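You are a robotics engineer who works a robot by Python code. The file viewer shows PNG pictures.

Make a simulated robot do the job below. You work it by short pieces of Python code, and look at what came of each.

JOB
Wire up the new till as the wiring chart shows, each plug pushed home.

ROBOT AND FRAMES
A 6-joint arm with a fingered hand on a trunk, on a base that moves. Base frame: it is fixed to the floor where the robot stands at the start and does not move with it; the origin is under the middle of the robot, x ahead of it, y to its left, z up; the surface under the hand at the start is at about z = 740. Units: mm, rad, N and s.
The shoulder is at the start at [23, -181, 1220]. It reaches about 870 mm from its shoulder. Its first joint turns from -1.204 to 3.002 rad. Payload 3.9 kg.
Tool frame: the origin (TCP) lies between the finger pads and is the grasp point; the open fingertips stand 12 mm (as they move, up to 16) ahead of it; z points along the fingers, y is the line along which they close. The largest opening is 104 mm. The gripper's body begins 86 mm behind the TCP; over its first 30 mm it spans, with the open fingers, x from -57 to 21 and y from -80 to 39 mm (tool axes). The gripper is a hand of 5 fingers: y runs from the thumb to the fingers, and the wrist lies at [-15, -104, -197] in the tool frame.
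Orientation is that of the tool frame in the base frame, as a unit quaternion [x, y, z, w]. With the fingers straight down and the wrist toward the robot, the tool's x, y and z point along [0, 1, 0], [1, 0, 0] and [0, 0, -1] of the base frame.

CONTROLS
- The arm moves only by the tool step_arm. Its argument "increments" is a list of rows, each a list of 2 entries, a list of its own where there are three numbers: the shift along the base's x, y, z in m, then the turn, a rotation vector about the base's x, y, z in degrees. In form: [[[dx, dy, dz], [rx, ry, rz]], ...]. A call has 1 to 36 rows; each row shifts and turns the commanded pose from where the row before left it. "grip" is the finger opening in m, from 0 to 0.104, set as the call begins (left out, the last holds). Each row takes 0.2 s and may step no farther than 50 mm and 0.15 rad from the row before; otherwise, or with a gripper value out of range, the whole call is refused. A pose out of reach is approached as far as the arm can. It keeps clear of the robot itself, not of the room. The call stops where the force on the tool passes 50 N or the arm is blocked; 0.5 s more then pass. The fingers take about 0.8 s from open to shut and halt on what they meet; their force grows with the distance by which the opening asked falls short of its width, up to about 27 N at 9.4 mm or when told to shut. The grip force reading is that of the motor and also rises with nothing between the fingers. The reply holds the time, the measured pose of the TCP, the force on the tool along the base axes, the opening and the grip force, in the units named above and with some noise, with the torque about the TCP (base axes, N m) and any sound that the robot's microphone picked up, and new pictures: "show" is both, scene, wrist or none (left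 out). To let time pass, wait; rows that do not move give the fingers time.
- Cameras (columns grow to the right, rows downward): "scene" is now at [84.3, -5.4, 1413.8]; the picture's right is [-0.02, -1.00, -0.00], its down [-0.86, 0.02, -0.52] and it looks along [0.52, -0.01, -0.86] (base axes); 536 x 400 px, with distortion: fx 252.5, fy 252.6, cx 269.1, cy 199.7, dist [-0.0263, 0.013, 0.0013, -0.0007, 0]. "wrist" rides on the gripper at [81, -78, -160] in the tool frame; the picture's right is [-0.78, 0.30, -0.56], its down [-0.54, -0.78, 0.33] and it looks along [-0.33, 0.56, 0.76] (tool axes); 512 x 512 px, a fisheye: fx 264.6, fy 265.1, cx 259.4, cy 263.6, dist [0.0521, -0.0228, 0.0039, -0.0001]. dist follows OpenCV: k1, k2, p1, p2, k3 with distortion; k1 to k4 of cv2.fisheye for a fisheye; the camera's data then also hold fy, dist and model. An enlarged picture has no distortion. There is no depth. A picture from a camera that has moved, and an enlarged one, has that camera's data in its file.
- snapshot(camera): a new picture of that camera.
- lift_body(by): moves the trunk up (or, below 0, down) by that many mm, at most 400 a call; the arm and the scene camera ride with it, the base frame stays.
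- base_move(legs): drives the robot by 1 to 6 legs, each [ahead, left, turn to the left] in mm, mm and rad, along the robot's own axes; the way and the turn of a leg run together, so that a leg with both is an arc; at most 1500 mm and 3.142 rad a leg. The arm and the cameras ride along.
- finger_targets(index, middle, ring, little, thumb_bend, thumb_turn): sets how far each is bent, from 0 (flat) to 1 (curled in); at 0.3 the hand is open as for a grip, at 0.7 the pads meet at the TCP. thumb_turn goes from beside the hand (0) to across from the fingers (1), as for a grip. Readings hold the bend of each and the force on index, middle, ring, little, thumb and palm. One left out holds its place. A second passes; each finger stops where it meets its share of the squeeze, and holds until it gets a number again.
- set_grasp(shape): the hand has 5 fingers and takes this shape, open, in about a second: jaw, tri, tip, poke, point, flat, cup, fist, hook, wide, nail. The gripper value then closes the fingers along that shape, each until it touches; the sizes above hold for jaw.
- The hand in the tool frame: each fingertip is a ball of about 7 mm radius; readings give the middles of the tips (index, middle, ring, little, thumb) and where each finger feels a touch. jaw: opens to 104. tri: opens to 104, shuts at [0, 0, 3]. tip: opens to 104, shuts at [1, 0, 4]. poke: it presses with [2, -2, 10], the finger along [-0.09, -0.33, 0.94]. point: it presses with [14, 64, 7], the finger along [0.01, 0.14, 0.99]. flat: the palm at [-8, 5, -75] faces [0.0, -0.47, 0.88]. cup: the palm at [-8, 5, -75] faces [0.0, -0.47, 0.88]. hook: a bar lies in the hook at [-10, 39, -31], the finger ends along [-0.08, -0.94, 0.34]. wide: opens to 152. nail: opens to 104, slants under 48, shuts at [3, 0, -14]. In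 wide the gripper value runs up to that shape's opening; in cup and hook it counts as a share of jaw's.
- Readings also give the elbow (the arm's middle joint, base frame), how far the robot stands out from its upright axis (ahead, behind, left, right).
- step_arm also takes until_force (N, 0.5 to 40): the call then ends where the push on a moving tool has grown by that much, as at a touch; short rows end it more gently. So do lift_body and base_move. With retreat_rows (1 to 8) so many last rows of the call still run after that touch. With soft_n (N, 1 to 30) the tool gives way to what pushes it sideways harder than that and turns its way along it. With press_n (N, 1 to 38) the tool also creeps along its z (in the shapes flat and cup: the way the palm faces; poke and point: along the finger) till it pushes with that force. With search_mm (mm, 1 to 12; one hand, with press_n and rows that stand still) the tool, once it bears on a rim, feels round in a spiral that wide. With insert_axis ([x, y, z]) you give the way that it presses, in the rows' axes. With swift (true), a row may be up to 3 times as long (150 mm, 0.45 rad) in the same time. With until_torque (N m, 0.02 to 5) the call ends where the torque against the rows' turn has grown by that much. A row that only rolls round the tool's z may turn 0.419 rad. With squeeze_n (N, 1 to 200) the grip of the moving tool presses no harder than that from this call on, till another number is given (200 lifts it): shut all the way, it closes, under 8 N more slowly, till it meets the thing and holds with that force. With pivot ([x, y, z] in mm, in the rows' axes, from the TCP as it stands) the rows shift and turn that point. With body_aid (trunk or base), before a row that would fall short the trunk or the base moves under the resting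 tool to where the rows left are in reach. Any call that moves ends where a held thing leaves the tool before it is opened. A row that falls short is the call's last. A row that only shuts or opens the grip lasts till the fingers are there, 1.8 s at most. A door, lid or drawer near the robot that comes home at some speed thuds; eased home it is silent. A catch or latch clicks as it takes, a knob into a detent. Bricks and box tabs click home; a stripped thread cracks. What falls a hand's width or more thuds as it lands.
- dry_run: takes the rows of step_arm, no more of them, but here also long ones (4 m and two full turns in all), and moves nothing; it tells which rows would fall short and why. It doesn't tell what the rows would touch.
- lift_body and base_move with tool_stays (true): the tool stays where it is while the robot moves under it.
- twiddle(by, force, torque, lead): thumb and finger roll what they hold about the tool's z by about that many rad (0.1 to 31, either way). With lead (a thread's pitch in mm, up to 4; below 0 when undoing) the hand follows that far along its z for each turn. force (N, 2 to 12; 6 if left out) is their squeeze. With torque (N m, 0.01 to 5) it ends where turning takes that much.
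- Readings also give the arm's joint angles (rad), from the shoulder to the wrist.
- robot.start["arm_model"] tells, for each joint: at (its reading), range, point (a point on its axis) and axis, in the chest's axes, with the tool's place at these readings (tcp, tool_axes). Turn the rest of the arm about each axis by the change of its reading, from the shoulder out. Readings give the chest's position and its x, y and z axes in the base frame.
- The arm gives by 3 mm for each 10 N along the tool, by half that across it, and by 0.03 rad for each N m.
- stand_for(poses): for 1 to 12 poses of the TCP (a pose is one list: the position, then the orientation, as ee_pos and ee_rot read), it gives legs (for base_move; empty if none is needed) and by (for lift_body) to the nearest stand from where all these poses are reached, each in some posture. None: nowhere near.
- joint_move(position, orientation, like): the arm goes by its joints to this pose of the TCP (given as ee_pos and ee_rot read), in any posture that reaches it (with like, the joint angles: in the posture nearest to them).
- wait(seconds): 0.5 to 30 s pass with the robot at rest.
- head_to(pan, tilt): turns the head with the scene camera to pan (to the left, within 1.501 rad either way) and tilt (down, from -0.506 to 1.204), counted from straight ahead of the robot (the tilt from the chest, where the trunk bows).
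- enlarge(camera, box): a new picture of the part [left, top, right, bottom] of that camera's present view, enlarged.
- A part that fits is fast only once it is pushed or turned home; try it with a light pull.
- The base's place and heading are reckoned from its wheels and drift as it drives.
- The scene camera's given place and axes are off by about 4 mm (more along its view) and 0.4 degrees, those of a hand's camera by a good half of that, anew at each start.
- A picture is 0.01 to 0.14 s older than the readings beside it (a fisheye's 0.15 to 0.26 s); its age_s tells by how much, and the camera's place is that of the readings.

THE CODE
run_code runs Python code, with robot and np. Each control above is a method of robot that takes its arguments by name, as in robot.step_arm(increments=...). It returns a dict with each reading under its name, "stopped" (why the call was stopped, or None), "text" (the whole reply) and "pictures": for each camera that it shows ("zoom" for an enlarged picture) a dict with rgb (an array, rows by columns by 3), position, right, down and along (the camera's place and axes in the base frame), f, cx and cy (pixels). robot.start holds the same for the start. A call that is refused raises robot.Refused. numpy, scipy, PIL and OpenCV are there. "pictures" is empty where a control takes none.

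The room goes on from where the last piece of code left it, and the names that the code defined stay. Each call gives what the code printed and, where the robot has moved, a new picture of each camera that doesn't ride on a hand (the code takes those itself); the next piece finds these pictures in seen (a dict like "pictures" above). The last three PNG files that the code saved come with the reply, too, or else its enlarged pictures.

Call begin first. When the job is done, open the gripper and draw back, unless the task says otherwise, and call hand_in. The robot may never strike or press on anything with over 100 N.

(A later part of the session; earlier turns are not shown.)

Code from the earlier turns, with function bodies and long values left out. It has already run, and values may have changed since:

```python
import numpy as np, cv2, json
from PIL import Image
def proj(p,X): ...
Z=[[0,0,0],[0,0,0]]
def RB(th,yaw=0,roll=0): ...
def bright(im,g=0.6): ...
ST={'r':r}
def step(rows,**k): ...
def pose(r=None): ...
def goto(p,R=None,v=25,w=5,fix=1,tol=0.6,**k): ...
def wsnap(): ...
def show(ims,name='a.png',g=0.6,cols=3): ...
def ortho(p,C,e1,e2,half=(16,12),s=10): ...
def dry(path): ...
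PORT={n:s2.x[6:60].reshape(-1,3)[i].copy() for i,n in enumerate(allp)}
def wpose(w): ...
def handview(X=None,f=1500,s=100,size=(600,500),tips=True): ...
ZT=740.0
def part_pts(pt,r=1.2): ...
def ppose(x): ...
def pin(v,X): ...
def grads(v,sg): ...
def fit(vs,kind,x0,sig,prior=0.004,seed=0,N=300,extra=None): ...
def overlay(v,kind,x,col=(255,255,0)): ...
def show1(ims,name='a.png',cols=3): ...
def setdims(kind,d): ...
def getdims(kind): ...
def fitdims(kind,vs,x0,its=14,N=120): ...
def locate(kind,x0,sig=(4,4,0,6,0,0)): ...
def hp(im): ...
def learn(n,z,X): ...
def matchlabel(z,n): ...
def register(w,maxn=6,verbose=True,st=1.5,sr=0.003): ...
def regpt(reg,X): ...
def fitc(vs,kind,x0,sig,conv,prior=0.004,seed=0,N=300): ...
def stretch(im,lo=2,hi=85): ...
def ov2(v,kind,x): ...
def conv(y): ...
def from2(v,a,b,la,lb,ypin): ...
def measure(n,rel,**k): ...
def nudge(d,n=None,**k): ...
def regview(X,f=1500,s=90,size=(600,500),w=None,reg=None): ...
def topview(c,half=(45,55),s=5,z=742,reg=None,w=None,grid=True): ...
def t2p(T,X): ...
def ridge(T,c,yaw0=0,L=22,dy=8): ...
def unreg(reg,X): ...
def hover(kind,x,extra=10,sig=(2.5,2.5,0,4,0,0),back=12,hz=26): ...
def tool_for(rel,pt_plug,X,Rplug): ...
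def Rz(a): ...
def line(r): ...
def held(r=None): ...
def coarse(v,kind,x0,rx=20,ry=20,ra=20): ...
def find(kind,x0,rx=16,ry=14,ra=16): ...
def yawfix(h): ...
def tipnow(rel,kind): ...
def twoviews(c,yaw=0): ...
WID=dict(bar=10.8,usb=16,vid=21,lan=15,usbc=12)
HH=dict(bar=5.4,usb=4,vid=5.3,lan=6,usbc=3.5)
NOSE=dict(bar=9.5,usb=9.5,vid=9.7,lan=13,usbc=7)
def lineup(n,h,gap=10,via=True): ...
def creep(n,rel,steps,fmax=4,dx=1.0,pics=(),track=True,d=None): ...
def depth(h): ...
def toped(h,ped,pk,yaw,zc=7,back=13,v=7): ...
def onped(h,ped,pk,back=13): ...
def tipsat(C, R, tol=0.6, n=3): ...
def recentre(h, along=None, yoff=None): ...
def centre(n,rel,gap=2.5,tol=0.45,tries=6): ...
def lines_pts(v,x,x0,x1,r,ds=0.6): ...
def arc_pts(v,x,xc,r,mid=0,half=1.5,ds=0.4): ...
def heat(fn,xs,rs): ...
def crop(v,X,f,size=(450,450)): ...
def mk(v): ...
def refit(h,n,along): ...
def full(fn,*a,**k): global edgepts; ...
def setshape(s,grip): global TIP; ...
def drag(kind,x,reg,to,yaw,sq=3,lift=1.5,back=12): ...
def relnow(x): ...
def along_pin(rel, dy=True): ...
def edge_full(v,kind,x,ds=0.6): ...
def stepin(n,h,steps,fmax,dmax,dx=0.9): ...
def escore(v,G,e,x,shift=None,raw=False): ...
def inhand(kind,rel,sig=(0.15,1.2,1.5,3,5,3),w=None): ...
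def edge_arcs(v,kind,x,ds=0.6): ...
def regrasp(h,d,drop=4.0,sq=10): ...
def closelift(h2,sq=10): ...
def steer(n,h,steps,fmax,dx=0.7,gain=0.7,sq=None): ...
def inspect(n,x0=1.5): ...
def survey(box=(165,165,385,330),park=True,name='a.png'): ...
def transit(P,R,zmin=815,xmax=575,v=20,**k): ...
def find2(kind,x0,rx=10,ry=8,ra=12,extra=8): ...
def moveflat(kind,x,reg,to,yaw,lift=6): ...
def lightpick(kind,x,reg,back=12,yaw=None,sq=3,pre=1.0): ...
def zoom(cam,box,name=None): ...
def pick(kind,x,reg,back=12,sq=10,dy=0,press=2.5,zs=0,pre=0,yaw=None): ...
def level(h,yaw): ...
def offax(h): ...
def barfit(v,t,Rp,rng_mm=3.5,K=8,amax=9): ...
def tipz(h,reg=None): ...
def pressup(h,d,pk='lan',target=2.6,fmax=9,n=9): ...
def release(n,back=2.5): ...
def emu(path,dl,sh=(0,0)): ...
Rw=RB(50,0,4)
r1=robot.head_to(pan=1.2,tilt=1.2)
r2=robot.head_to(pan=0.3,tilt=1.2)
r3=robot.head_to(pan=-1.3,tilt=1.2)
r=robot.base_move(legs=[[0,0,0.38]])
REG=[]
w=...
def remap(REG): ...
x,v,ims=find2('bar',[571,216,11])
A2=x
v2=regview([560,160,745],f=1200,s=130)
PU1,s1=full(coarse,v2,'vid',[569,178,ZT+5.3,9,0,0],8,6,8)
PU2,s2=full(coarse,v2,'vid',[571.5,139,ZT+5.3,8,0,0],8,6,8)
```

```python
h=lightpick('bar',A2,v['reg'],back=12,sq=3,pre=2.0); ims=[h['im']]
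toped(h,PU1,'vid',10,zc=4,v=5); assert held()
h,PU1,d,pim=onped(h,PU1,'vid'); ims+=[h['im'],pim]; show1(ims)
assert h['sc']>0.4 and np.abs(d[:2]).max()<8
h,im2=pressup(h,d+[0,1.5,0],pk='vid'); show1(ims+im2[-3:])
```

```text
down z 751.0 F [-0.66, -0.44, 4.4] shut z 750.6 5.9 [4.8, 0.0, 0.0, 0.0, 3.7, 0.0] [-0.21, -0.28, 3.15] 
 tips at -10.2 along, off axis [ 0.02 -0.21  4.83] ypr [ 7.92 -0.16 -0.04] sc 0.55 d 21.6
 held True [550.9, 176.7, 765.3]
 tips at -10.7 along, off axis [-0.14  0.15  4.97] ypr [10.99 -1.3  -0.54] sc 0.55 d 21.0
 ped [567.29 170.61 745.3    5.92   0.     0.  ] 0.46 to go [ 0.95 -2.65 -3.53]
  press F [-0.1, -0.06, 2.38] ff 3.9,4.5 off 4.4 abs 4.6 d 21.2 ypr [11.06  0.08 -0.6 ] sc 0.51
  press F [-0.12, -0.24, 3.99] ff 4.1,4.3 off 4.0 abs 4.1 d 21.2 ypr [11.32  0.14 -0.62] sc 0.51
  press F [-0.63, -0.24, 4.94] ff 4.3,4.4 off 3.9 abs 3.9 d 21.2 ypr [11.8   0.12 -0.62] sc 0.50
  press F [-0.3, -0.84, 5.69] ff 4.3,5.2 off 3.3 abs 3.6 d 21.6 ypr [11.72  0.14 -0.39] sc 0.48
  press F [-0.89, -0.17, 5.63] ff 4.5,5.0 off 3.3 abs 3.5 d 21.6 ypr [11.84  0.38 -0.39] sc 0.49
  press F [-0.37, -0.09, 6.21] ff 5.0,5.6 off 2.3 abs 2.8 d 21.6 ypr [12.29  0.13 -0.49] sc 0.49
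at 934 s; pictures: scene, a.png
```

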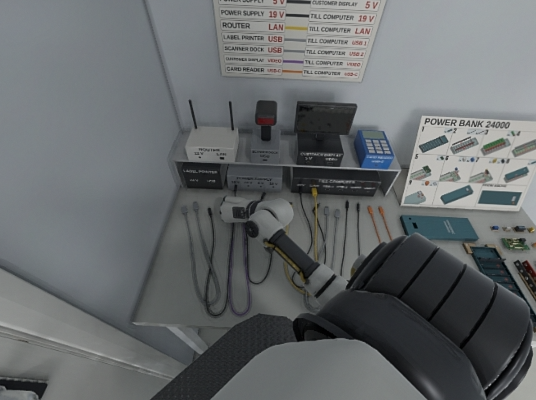

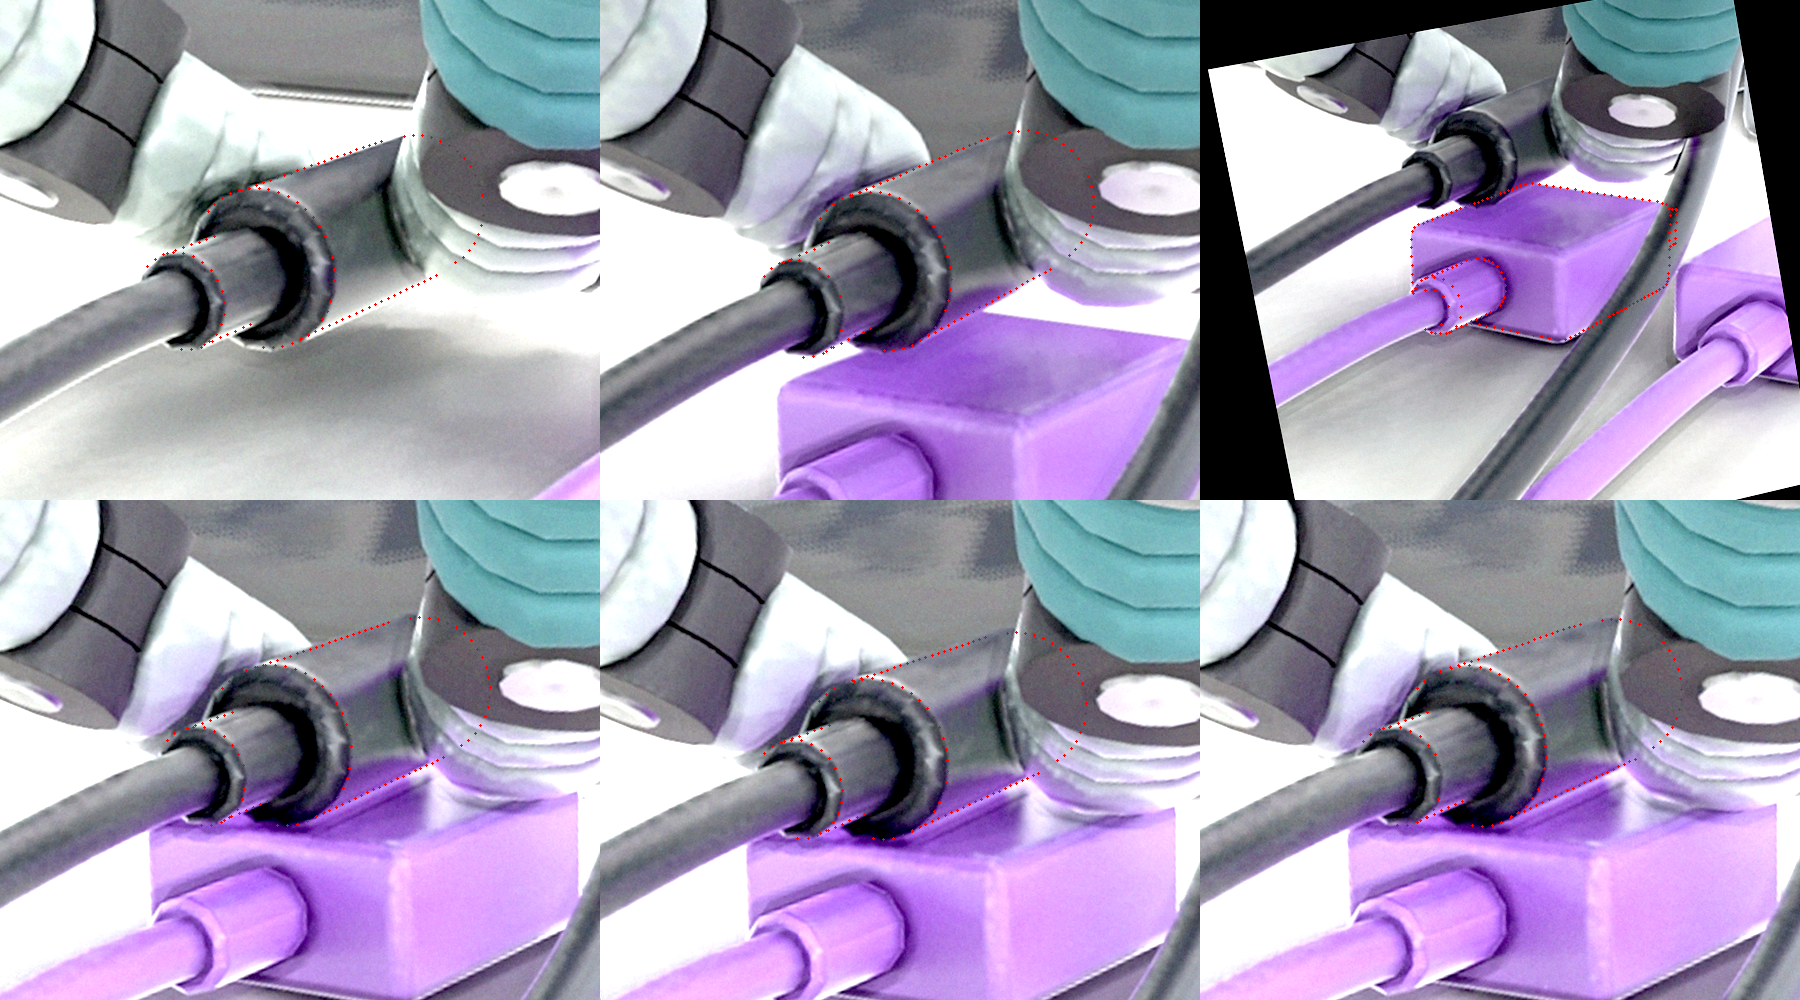

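```python
def firm(h,sq=10):
    r=nudge([0,0,5],n=3); r=step([Z]*4,grip=0,squeeze_n=sq); h=inhand(h['kind'],h['rel']); depth(h); print('  ff',r['finger forces']); return h
def approach(n,h,zup=18,xb=575,v=10):
    kind=h['kind']; rel=h['rel']; R=yawfix(h); P=PORT[n]-[12,0,0]-R@(rel[0]+rel[1]@[NOSE[kind],0,0]); p=pose()[0]
    zc=max(P[2]+(zup if P[2]<800 else 0),p[2])
    for Pi,Ri in (([min(p[0],xb+15),p[1],min(zc,795)],None),([xb,P[1],zc],R),([P[0]-12,P[1],P[2]],R)):
        r=goto(Pi,Ri,v=v,w=3,fix=0)
        if r['stopped'] or not held(): print('lost?',r['stopped']); return h,[handview()['rgb']]
    h=measure(n,rel); depth(h); ims=[h['im']]
    h=lineup(n,h,gap=7); depth(h); ims.append(h['im'])
    if np.abs(h['x'][3:5]).max()>1.5: h=lineup(n,h,gap=6); depth(h); ims.append(h['im'])
    return h,ims
h=firm(h); h,ims=approach('P24',h); show1(ims+[bright(wsnap()['rgb'])])
```

```text
tips at -10.7 along, off axis [-0.04  0.3   2.97] ypr [10.44  0.35 -0.55] sc 0.48 d 20.0
  ff [6.2, 0.0, 0.0, 0.0, 6.0, 0.0]
 meas P24: port-tip=[24.1   1.27 -0.89] ypr=[ 1.53 -1.15 -0.86] sc=0.53 sp=0.6 reg=[-0.31  0.55 -1.09] pinch=[ 4.77 -3.83  3.98]
 tips at -10.7 along, off axis [-0.07  0.24  3.16] ypr [ 1.53 -1.15 -0.86] sc 0.53 d 20.3
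[619.6, 128.4, 776.6] None [-0.01, 0.04, 0.01] 1.7 5.1 [5.5, 0.0, 0.0, 0.1, 5.6, 0.1] [2.1, 6.7, 3.8] [-0.3, -13.6, 3.5] [[2.0, 2.6, 6.0], None, None, None, [0.0, -7.5, 5.4]] None
 meas P24: port-tip=[ 5.95  3.62 -1.82] ypr=[-0.48 -0.49 -1.23] sc=0.53 sp=0.6 reg=[-0.71 -0.39 -0.8 ] pinch=[ 4.76 -3.91  3.97]
 tips at -10.7 along, off axis [-0.02  0.34  3.15] ypr [-0.48 -0.49 -1.23] sc 0.53 d 20.3
at 942 s; pictures: scene, a.png
```

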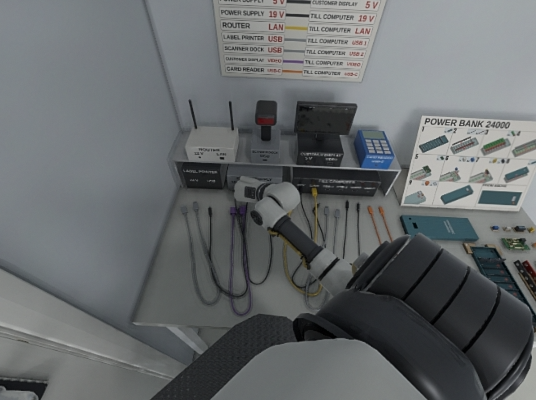

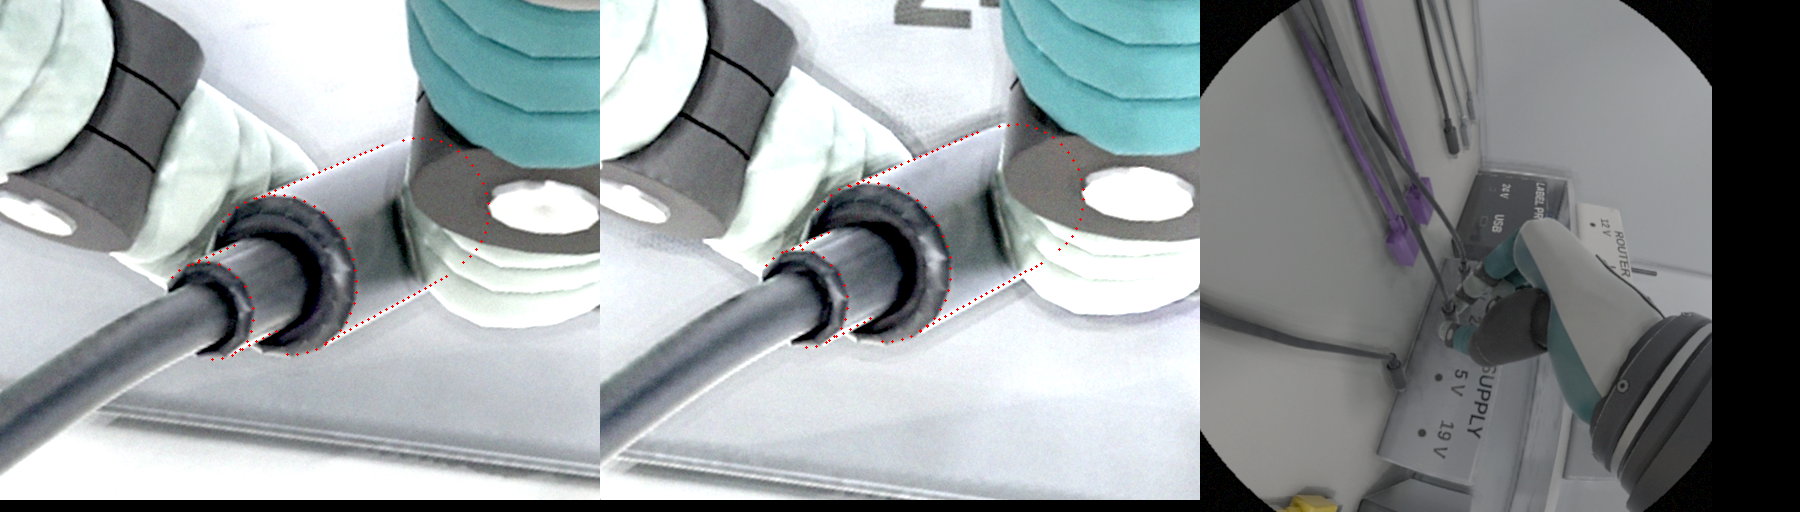

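```python
def snapped(): return ST.get('snap',False)
_step0=step
def step(rows,**k):
    r=_step0(rows,**k)
    for l in r['text'].split('\n'):
        if 'heard' in l:
            print('   >>',l)
            if 'snap' in l or 'click' in l: ST['snap']=True
    return r
def deep(h):
    # nose depth if the nose lies on the socket's axis
    d=h['t']+h['R']@[-25,0,0]-h['v']['position']; d/=np.linalg.norm(d); e=h['err']; s=e[1:]@d[1:]/(d[1:]@d[1:]); return -(e[0]-s*d[0])
def insert(n,h,sq2=18,f1=6,fmax=17,need=3.0):
    ST['snap']=False; ims=[]
    centre(n,h['rel'],gap=1.8,tol=0.35); h=measure(n,h['rel'])
    if np.abs(h['err'][1:]).max()>0.7: centre(n,h['rel'],gap=1.5,tol=0.35); h=measure(n,h['rel'])
    ims.append(h['im'])
    h,im=stepin(n,h,8,1.6,2.5,dx=0.7); ims.append(im[-1])
    if not held(): return h,ims,False
    h,im=steer(n,h,12,f1,dx=0.7); ims.append(im[-1]); print(' deep',deep(h))
    if not held() or deep(h)<need or np.abs(h['x'][3:5]).max()>5: return h,ims,False
    if not snapped() and 'heard' not in ST['r']['text']: h,im=steer(n,h,12,fmax,dx=0.9,sq=sq2); ims.append(im[-1])
    return h,ims,snapped() or 'snap' in ST['r']['text']
h,ims,ok=insert('P24',h); print(ok)
if ok: ims.append(release('P24'))
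show1(ims)
```

```text
centred [ 1.6  -0.08  0.31] 4
 meas P24: port-tip=[ 1.59 -0.47  0.42] ypr=[ 0.15 -0.36 -1.26] sc=0.55 sp=0.4 reg=[ 0.27 -0.73 -0.39] pinch=[ 4.85 -3.75  4.04]
 meas P24: port-tip=[ 0.66 -0.3  -0.66] ypr=[ 0.25 -0.19 -1.32] sc=0.55 sp=0.6 reg=[ 0.19 -1.8  -0.43] pinch=[ 4.87 -3.74  4.06]
   F [0.25, -0.21, 0.06] [0.03, 0.02, 0.03] [5.5, 0.0, 0.0, 0.1, 5.6, 0.0] 
 meas P24: port-tip=[ 0.26  0.03 -0.25] ypr=[-1.33 -0.64 -1.28] sc=0.55 sp=1.5 reg=[-0.25  0.35 -1.03] pinch=[ 5.   -3.71  4.17]
   F [-0.55, -0.29, 0.13] [0.01, 0.01, -0.02] [5.6, 0.1, 0.0, 0.0, 5.8, 0.0] 
 meas P24: port-tip=[-0.21  0.48  0.08] ypr=[-1.5  -1.55 -1.32] sc=0.53 sp=0.3 reg=[-0.05 -0.15 -1.14] pinch=[ 5.13 -3.9   4.28]
   F [-0.96, -0.5, 0.34] [-0.01, -0.05, -0.01] [5.5, 0.1, 0.0, 0.0, 6.0, 0.0] 
 meas P24: port-tip=[-1.21 -0.05 -0.3 ] ypr=[-3.08 -2.95 -1.27] sc=0.55 sp=0.6 reg=[-0.17 -0.37  0.34] pinch=[ 5.1  -3.29  4.28]
   F [-2.56, -0.06, 0.19] [-0.03, 0.01, 0.0] [6.7, 0.1, 0.0, 0.0, 7.0, 0.1] 
 meas P24: port-tip=[-2.36  0.05 -0.28] ypr=[-0.25 -0.84 -1.41] sc=0.55 sp=0.7 reg=[-0.4   0.33  0.23] pinch=[ 4.89 -3.62  4.05]
   F [-2.89, -0.49, -0.43] [10.7, 0.0, 0.1, 0.0, 10.6, 0.0] 
 meas P24: port-tip=[-2.33 -0.06 -0.22] ypr=[-0.68 -0.01 -1.34] sc=0.54 sp=0.5 reg=[-0.92 -1.14  0.01] pinch=[ 5.27 -3.5   4.39]
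   F [-2.1, -0.93, -0.89] [10.7, 0.0, 0.0, 0.0, 10.7, 0.1] 
 meas P24: port-tip=[-2.81 -0.01 -0.24] ypr=[-0.11 -0.34 -1.29] sc=0.56 sp=0.4 reg=[-0.87 -1.11  0.18] pinch=[ 5.28 -3.43  4.4 ]
   F [-3.53, -0.22, -0.45] [11.1, 0.0, 0.0, 0.0, 10.6, 0.1] 
 meas P24: port-tip=[-3.16  0.11 -0.3 ] ypr=[-1.08  1.   -1.32] sc=0.53 sp=0.5 reg=[-0.1  -0.53  0.16] pinch=[ 5.24 -3.45  4.36]
   F [-3.84, -0.6, 0.17] [11.0, 0.0, 0.0, 0.0, 11.0, 0.0] 
 meas P24: port-tip=[-3.43  0.04  0.4 ] ypr=[-1.82  0.78 -1.34] sc=0.53 sp=0.2 reg=[-0.04 -0.52  0.16] pinch=[ 5.74 -3.49  4.78]
   F [-4.34, -0.84, -0.41] [10.7, 0.0, 0.1, 0.2, 11.3, 0.0] 
 meas P24: port-tip=[-4.18 -0.09 -0.22] ypr=[-1.26 -0.65 -1.4 ] sc=0.55 sp=0.5 reg=[ 0.05 -0.78 -0.26] pinch=[ 5.6  -3.36  4.67]
   F [-5.66, -0.22, 0.32] [11.0, 0.0, 0.0, 0.0, 11.1, 0.0] 
 meas P24: port-tip=[-4.66 -0.1  -0.21] ypr=[-0.81 -0.99 -1.38] sc=0.56 sp=0.9 reg=[ 0.06 -0.83 -0.29] pinch=[ 5.65 -3.31  4.71]
   F [-6.85, 0.11, 0.19] [11.4, 0.0, 0.0, 0.1, 11.0, 0.1] 
 deep 4.679118467642296
 meas P24: port-tip=[-5.35 -0.23 -0.44] ypr=[ 4.46 -0.68 -1.36] sc=0.55 sp=0.4 reg=[-0.17 -0.58  0.01] pinch=[ 5.45 -4.61  4.51]
   F [-7.44, 0.24, 0.16] [20.6, 0.0, 0.0, 0.0, 18.9, 0.0] 
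 meas P24: port-tip=[-5.83 -0.39 -0.18] ypr=[ 3.95 -0.19 -1.39] sc=0.55 sp=0.6 reg=[-0.15 -0.45 -0.14] pinch=[ 5.56 -4.62  4.6 ]
   F [-9.52, -0.87, 0.26] [19.0, 0.0, 0.0, 0.0, 18.4, 0.0] 
 meas P24: port-tip=[-5.95  0.    0.3 ] ypr=[ 2.41  0.28 -1.44] sc=0.54 sp=0.7 reg=[ 0.13 -0.89 -1.24] pinch=[ 5.85 -4.62  4.85]
   F [-10.12, -1.19, 0.41] [18.8, 0.1, 0.0, 0.1, 19.0, 0.0] 
 meas P24: port-tip=[-6.46 -0.39 -0.08] ypr=[ 2.37 -0.58 -1.42] sc=0.55 sp=0.3 reg=[ 0.15 -0.87 -1.24] pinch=[ 5.81 -4.38  4.8 ]
   F [-11.24, -1.26, 1.21] [18.9, 0.0, 0.0, 0.0, 19.5, 0.0] 
 meas P24: port-tip=[-7.19 -0.46 -0.03] ypr=[-2.68 -1.68 -1.43] sc=0.55 sp=0.6 reg=[ 0.61 -0.26 -0.3 ] pinch=[ 6.27 -3.29  5.15]
   F [-10.47, -1.97, 1.57] [19.2, 0.0, 0.1, 0.0, 21.2, 0.0] 
 meas P24: port-tip=[-9.5  -0.28 -0.11] ypr=[-3.26 -1.2  -1.3 ] sc=0.55 sp=0.6 reg=[ 0.2  -0.13 -0.51] pinch=[ 6.05 -3.42  4.94]
   F [-9.27, -1.69, 1.12] [19.4, 0.0, 0.0, 0.0, 21.4, 0.0] ['heard: snap']
True
 home F [-9.4, -1.55, 0.89]
 seated P24 gap [ 0.13  0.01 -0.08] [-1.98 -1.4  -0.  ] 0.66
at 973 s; pictures: scene, a.png
```

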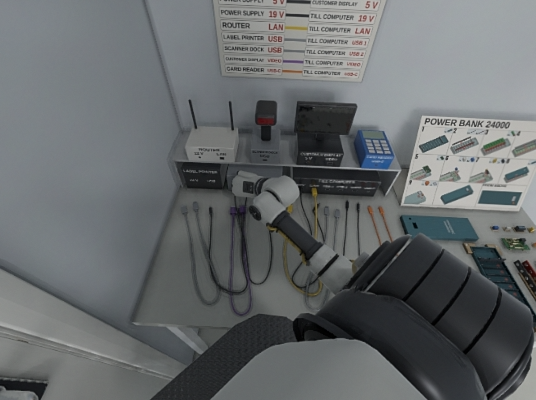

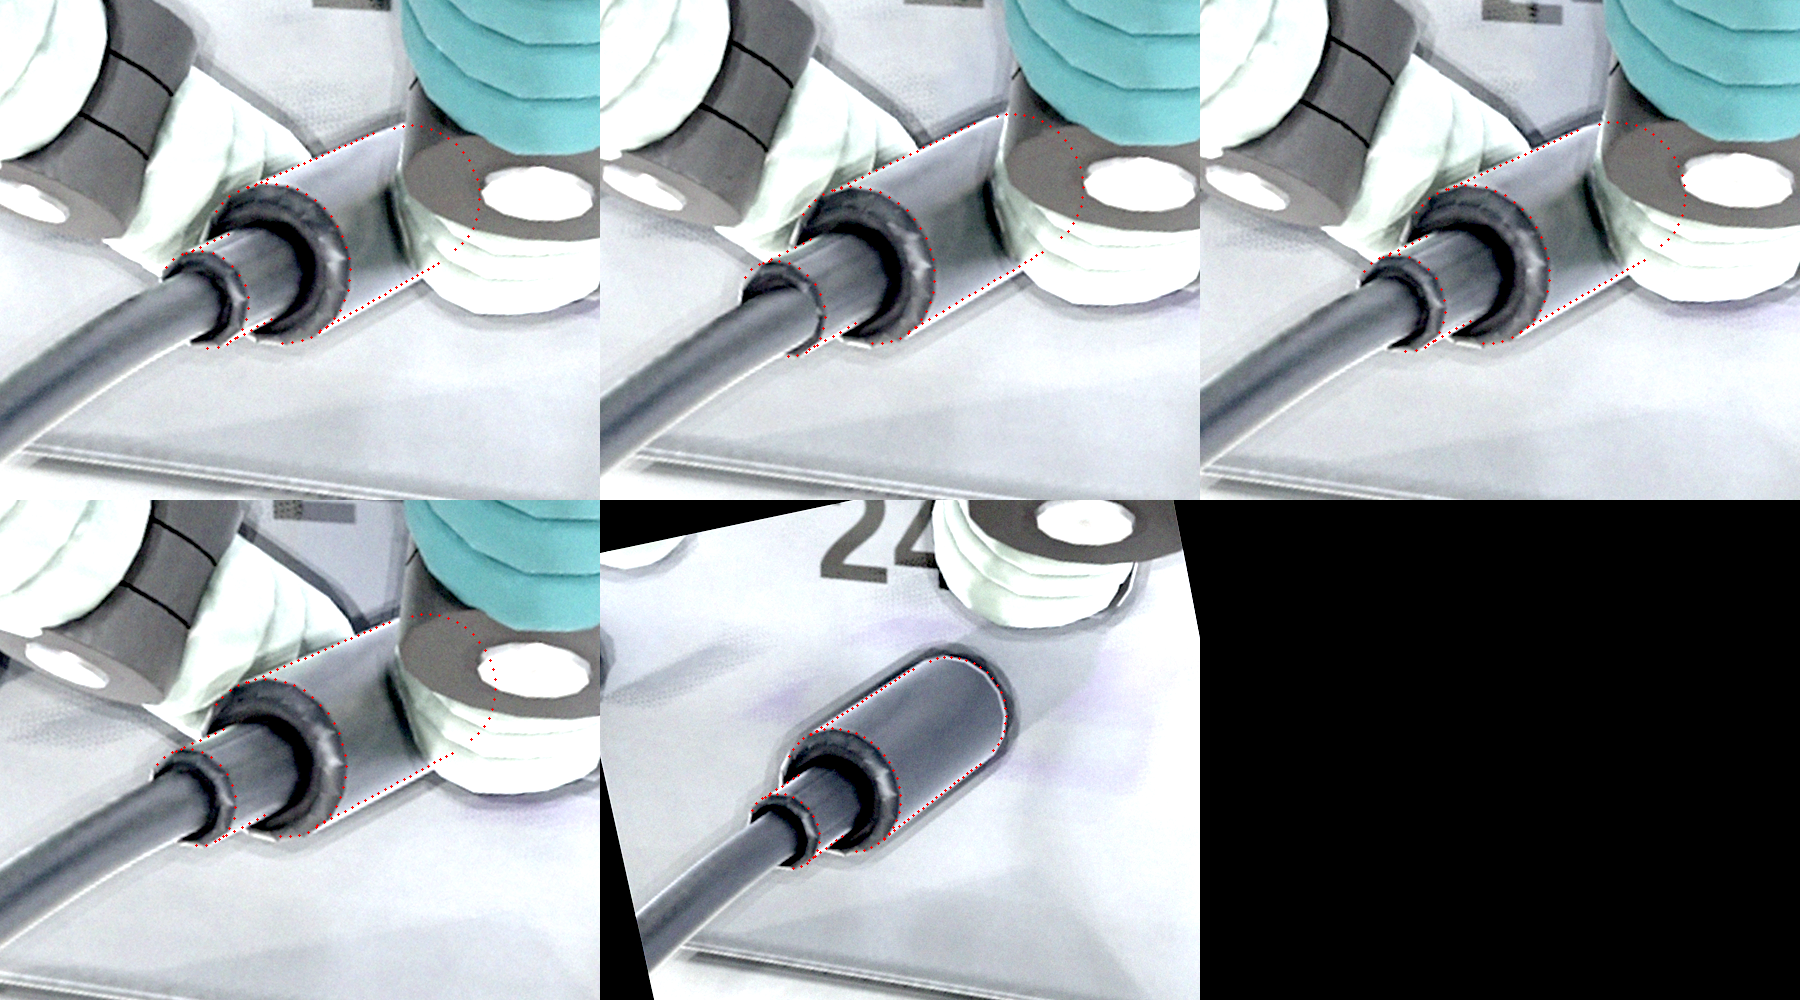

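```python
def survey2(P=(590,-20,860),R=None,X=(430,190),half=(200,230),s=2.4,name='a.png',zpl=744.):
    if P is not None:
        p=pose()[0]; goto([min(p[0],585),p[1],max(p[2],815)],None,fix=0); goto(P,RB(30,0) if R is None else R,fix=0)
    sp=robot.snapshot(camera='scene')['pictures']['scene']; C=np.array([X[0],X[1],zpl]); acc=None
    for a in(-1,1):
        for b in(-1,1):
            cs=np.array([proj(sp,C+[a*half[1]*i,b*half[0]*j,0]) for i in(0,1) for j in(0,1)]); lo,hi=np.maximum(cs.min(0)-4,0),np.minimum(cs.max(0)+4,[535,399])
            im=ortho(zoom('scene',[lo[0],lo[1],hi[0],hi[1]]),C,[0,-1,0],[-1,0,0],half=half,s=s)
            acc=im if acc is None else np.where((cv2.erode((acc.sum(2)>0).astype(np.uint8),np.ones((5,5)))>0)[...,None],acc,im)
    g=bright(acc).copy()
    for x in range(200,661,50): v=int((C[0]+half[1]-x)*s); cv2.line(g,(0,v),(8,v),(255,0,0),1); cv2.putText(g,str(x),(10,v+4),0,0.4,(255,0,0))
    for y in range(-350,391,50): u=int((C[1]+half[0]-y)*s); cv2.line(g,(u,0),(u,8),(255,0,0),1); cv2.putText(g,str(y),(u-12,20),0,0.4,(255,0,0))
    Image.fromarray(g).save(name)
survey2()
```

```text
at 976 s; pictures: scene, a.png
```

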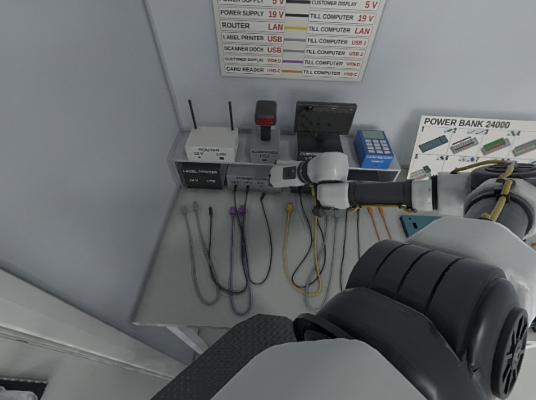

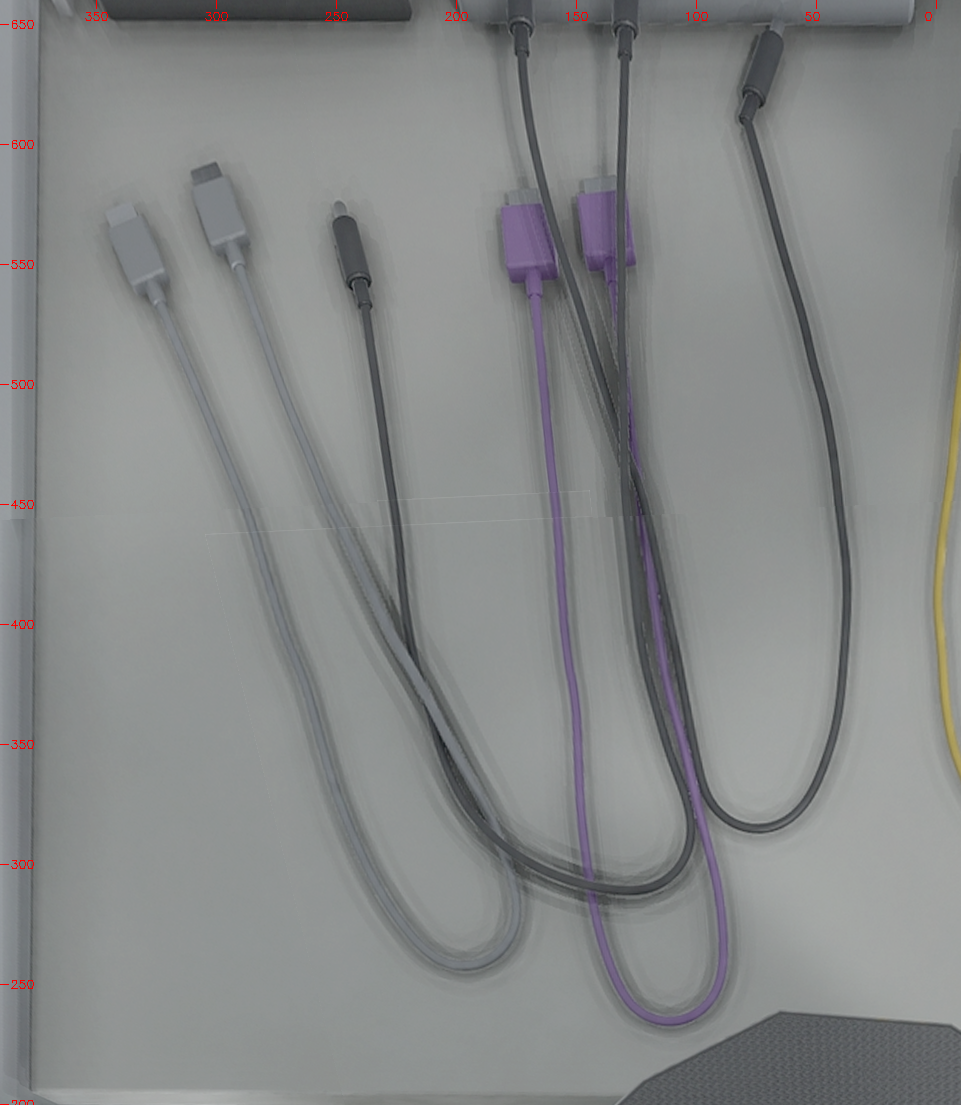

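```python
x,v,ims=find2('usb',[580,301,18]); h=lightpick('usb',x,v['reg'],back=12,sq=3,pre=2.0); line(ST['r']); show1(ims+[h['im']])
```

```text
find [578.97 303.98 744.    19.27   0.     0.  ] 0.37 [ 0.34  0.31 -0.19]
 find2 [579.55 304.46 743.26  18.89   0.     0.  ] 0.38
 down z 751.8 F [-1.25, -0.15, 4.3] shut z 750.0 10.1 [4.0, 0.0, 0.0, 0.0, 6.1, 0.0] [-0.05, -0.48, 3.22] 
 tips at -10.2 along, off axis [-0.07 -0.19  6.2 ] ypr [14.71 -1.02  4.73] sc 0.42 d 25.1
[563.9, 300.1, 754.9] [-0.29, 0.08, -0.18] [0.0, 0.0, -0.03] 10.2 3.3 [4.3, 0.0, 0.0, 0.0, 4.3, 0.0] [0.8, 11.4, 4.0] [-0.5, -13.7, 2.6] [[0.4, 7.5, 3.7], None, None, None, [-0.1, -8.3, 4.4]] None
at 991 s; pictures: scene, a.png
```

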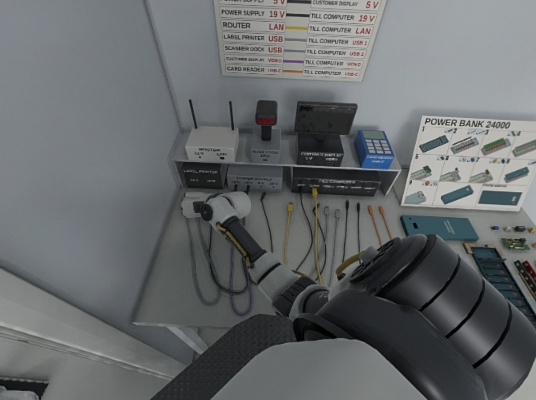

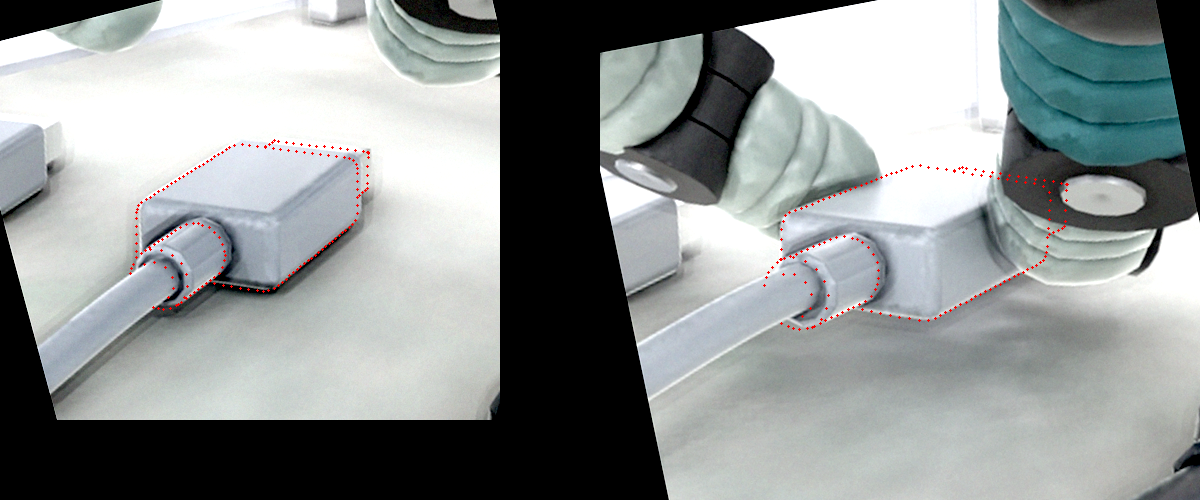

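```python
def putdown(h,to,yaw,zc=12,v=6):
    kind=h['kind']; rel=h['rel']; p0,R0=pose(); R=Rz(yaw-h['x'][3])@h['R0']; P=np.r_[to[:2],ZT+HH[kind]+zc]-R@rel[0]
    r=goto([p0[0],p0[1],max(P[2],p0[2])],None,v=v,fix=0); r=goto([P[0],P[1],max(P[2],p0[2])],R,v=v,w=3,fix=0); ok=held(); r=goto(P-[0,0,zc-3],R,v=v,fix=0)
    r=step([[[0,0,-0.001],[0,0,0]]]*8,until_force=1.5); r=step([Z]*4,grip=(WID[kind]+9)/1000); r=nudge([0,0,25]); print(' put down, held on the way:',ok)
    return np.array([to[0],to[1],ZT+HH[kind],yaw,0,0])
GA2=putdown(h,(612,214),0,zc=16)
C=GA2[:3]-[13,0,0]; vs=[]
for th,yw,off in((50,0,[-5,0,28]),(25,-25,[-25,10,40]),(35,25,[-20,0,35]),(10,0,[-40,50,40])):
    goto(C+off,RB(th,yw),fix=0); ST['r']=robot.wait(seconds=0.5); vs.append(regview(C,f=2000,s=72,size=(500,420)))
x,sc=coarse(vs[0],'usb',GA2,6,6,12); x,sc=fit(vs,'usb',x,[1,1,0.5,2,0,0]); print(x,sc); GA2=x
show1([ov2(v,'usb',x) for v in vs]+[stretch(vs[1]['rgb'],2,98),stretch(vs[3]['rgb'],2,98)])
```

```text
put down, held on the way: True
[613.92 213.1  743.94   3.42  -0.     0.  ] 0.4852818948496994
at 1012 s; pictures: scene, a.png
```

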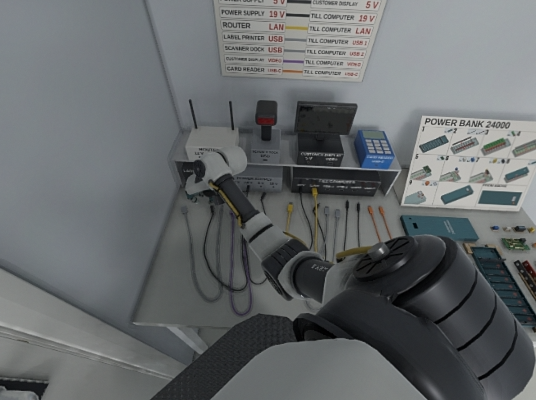

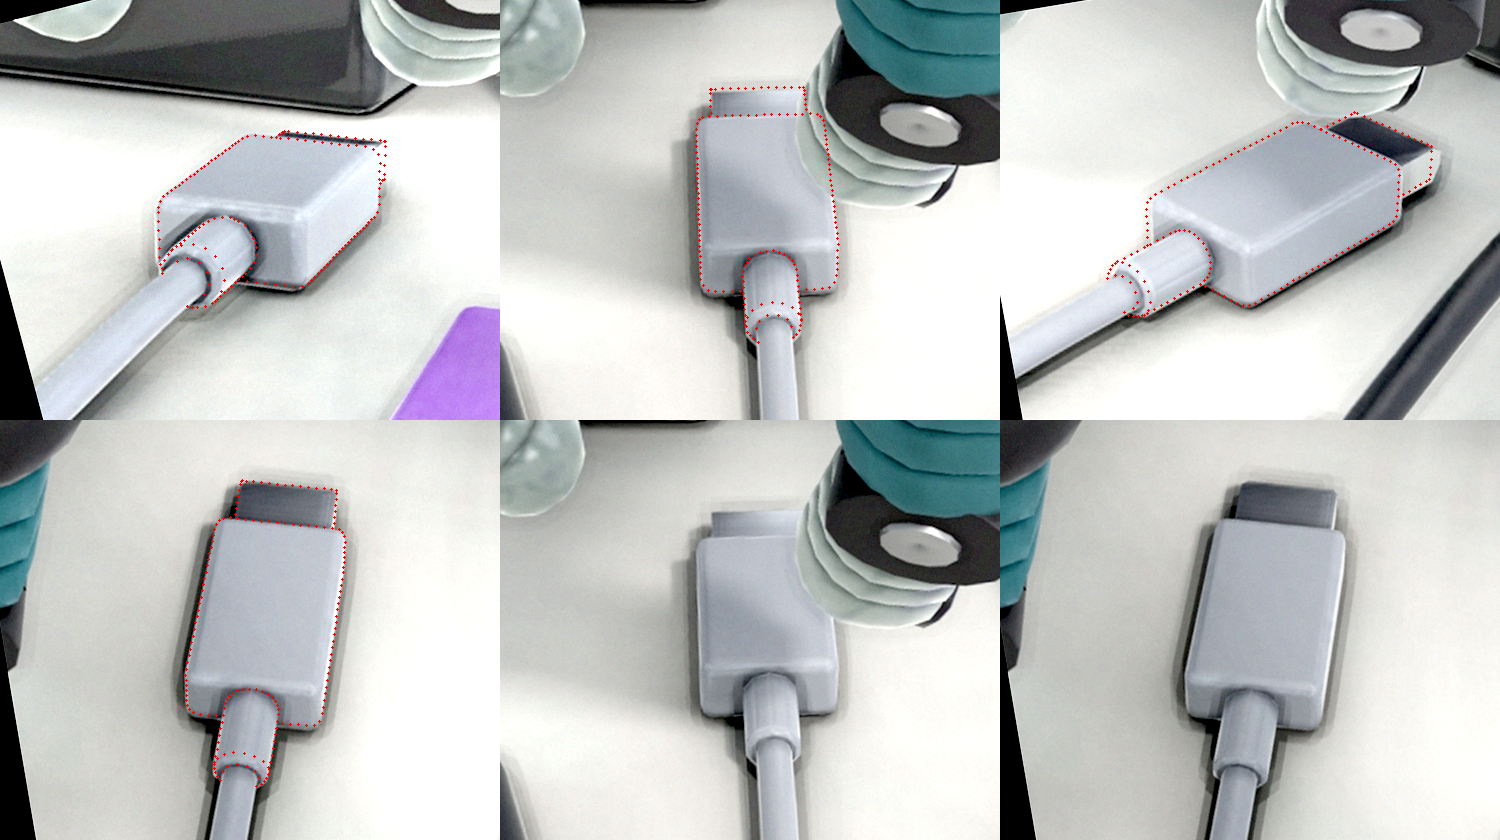

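```python
x,v,ims=find2('bar',[565,247,12])
h=lightpick('bar',x,v['reg'],back=12,sq=3,pre=2.0); ims+=[h['im']]; show1(ims)
toped(h,GA2,'usb',4,zc=5,v=5); assert held()
h,GA2,d,pim=onped(h,GA2,'usb'); ims+=[pim]; show1(ims)
assert h['sc']>0.4 and np.abs(d[:2]).max()<8
h,im2=pressup(h,d,pk='usb'); ims+=im2[-1:]; show1(ims)
h=firm(h); assert 0.8<offax(h)<3.6
h,im3=approach('L24',h,zup=8); show1(ims+im3[-2:])
```

```text
find [570.31 245.39 745.4   17.42  -0.     0.  ] 0.62 [ 0.52 -0.11  1.14]
 find2 [569.98 245.14 745.82  17.39   0.     0.  ] 0.67
 down z 750.7 F [-1.23, -0.59, 5.19] shut z 749.4 6.4 [5.5, 0.1, 0.0, 0.0, 3.9, 0.0] [-0.43, -0.01, 3.93] 
 tips at -10.6 along, off axis [0.03 0.14 4.28] ypr [17.39  0.93 -0.07] sc 0.56 d 22.3
 held True [601.0, 217.0, 764.9]
 tips at -10.9 along, off axis [0.01 0.46 3.76] ypr [ 4.3   0.64 -0.05] sc 0.59 d 21.9
 ped [613.32 213.13 743.94   2.9   -0.     0.  ] 0.48 to go [-2.34  1.06 -6.73]
  press F [0.02, 0.57, 2.17] ff 3.5,3.2 off 3.4 abs 3.8 d 21.6 ypr [ 4.28  0.32 -0.08] sc 0.55
  press F [0.29, 0.31, 3.27] ff 3.8,3.6 off 3.3 abs 3.7 d 19.8 ypr [ 4.27  0.43 -0.06] sc 0.54
  press F [0.12, 0.33, 4.38] ff 4.0,4.0 off 3.1 abs 3.5 d 19.8 ypr [4.12 0.32 0.02] sc 0.54
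  press F [0.36, 0.55, 4.79] ff 4.1,4.2 off 2.9 abs 3.2 d 19.8 ypr [4.23 0.51 0.03] sc 0.53
  press F [0.61, 0.63, 4.61] ff 4.1,4.6 off 1.3 abs 1.6 d 19.8 ypr [4.25 0.4  0.04] sc 0.54
 tips at -11.3 along, off axis [-0.01  0.89  1.78] ypr [ 0.62  0.03 -0.03] sc 0.59 d 21.1
  ff [4.7, 0.1, 0.0, 0.0, 4.9, 0.0]
 meas L24: port-tip=[23.35 -0.74 -3.13] ypr=[ 3.82 -1.17 -0.46] sc=0.44 sp=0.2 reg=[-0.18  1.18 -0.46] pinch=[ 3.15 -3.86  3.03]
 tips at -10.9 along, off axis [-0.11  1.01  2.05] ypr [ 3.82 -1.17 -0.46] sc 0.44 d 21.4
[621.6, 317.6, 774.1] None [0.01, 0.03, -0.03] 6.0 3.8 [4.8, 0.1, 0.0, 0.0, 4.8, 0.0] [2.0, 8.0, 4.3] [-1.4, -13.4, 2.3] [[1.4, 2.6, 3.2], None, None, None, [-0.9, -7.9, 2.6]] None
 meas L24: port-tip=[ 6.61  1.67 -2.96] ypr=[-0.86 -2.07 -0.09] sc=0.43 sp=0.3 reg=[-0.47 -0.27 -0.41] pinch=[ 2.82 -3.91  2.74]
 tips at -10.9 along, off axis [-0.04  1.07  1.56] ypr [-0.86 -2.07 -0.09] sc 0.43 d 21.4
[620.6, 320.6, 773.9] None [-0.02, -0.01, 0.03] 6.0 4.5 [4.8, 0.0, 0.0, 0.0, 4.8, 0.0] [2.0, 8.0, 4.3] [-1.4, -13.4, 2.3] [[1.0, 3.0, 3.9], None, None, None, [-1.2, -8.1, 3.1]] None
 meas L24: port-tip=[ 5.42  0.11 -1.73] ypr=[-0.61 -0.35 -0.28] sc=0.44 sp=0.3 reg=[-0.21  0.52 -1.3 ] pinch=[ 2.73 -4.06  2.67]
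 tips at -10.9 along, off axis [0.   1.25 1.42] ypr [-0.61 -0.35 -0.28] sc 0.44 d 21.4
at 1043 s; pictures: scene, a.png
```

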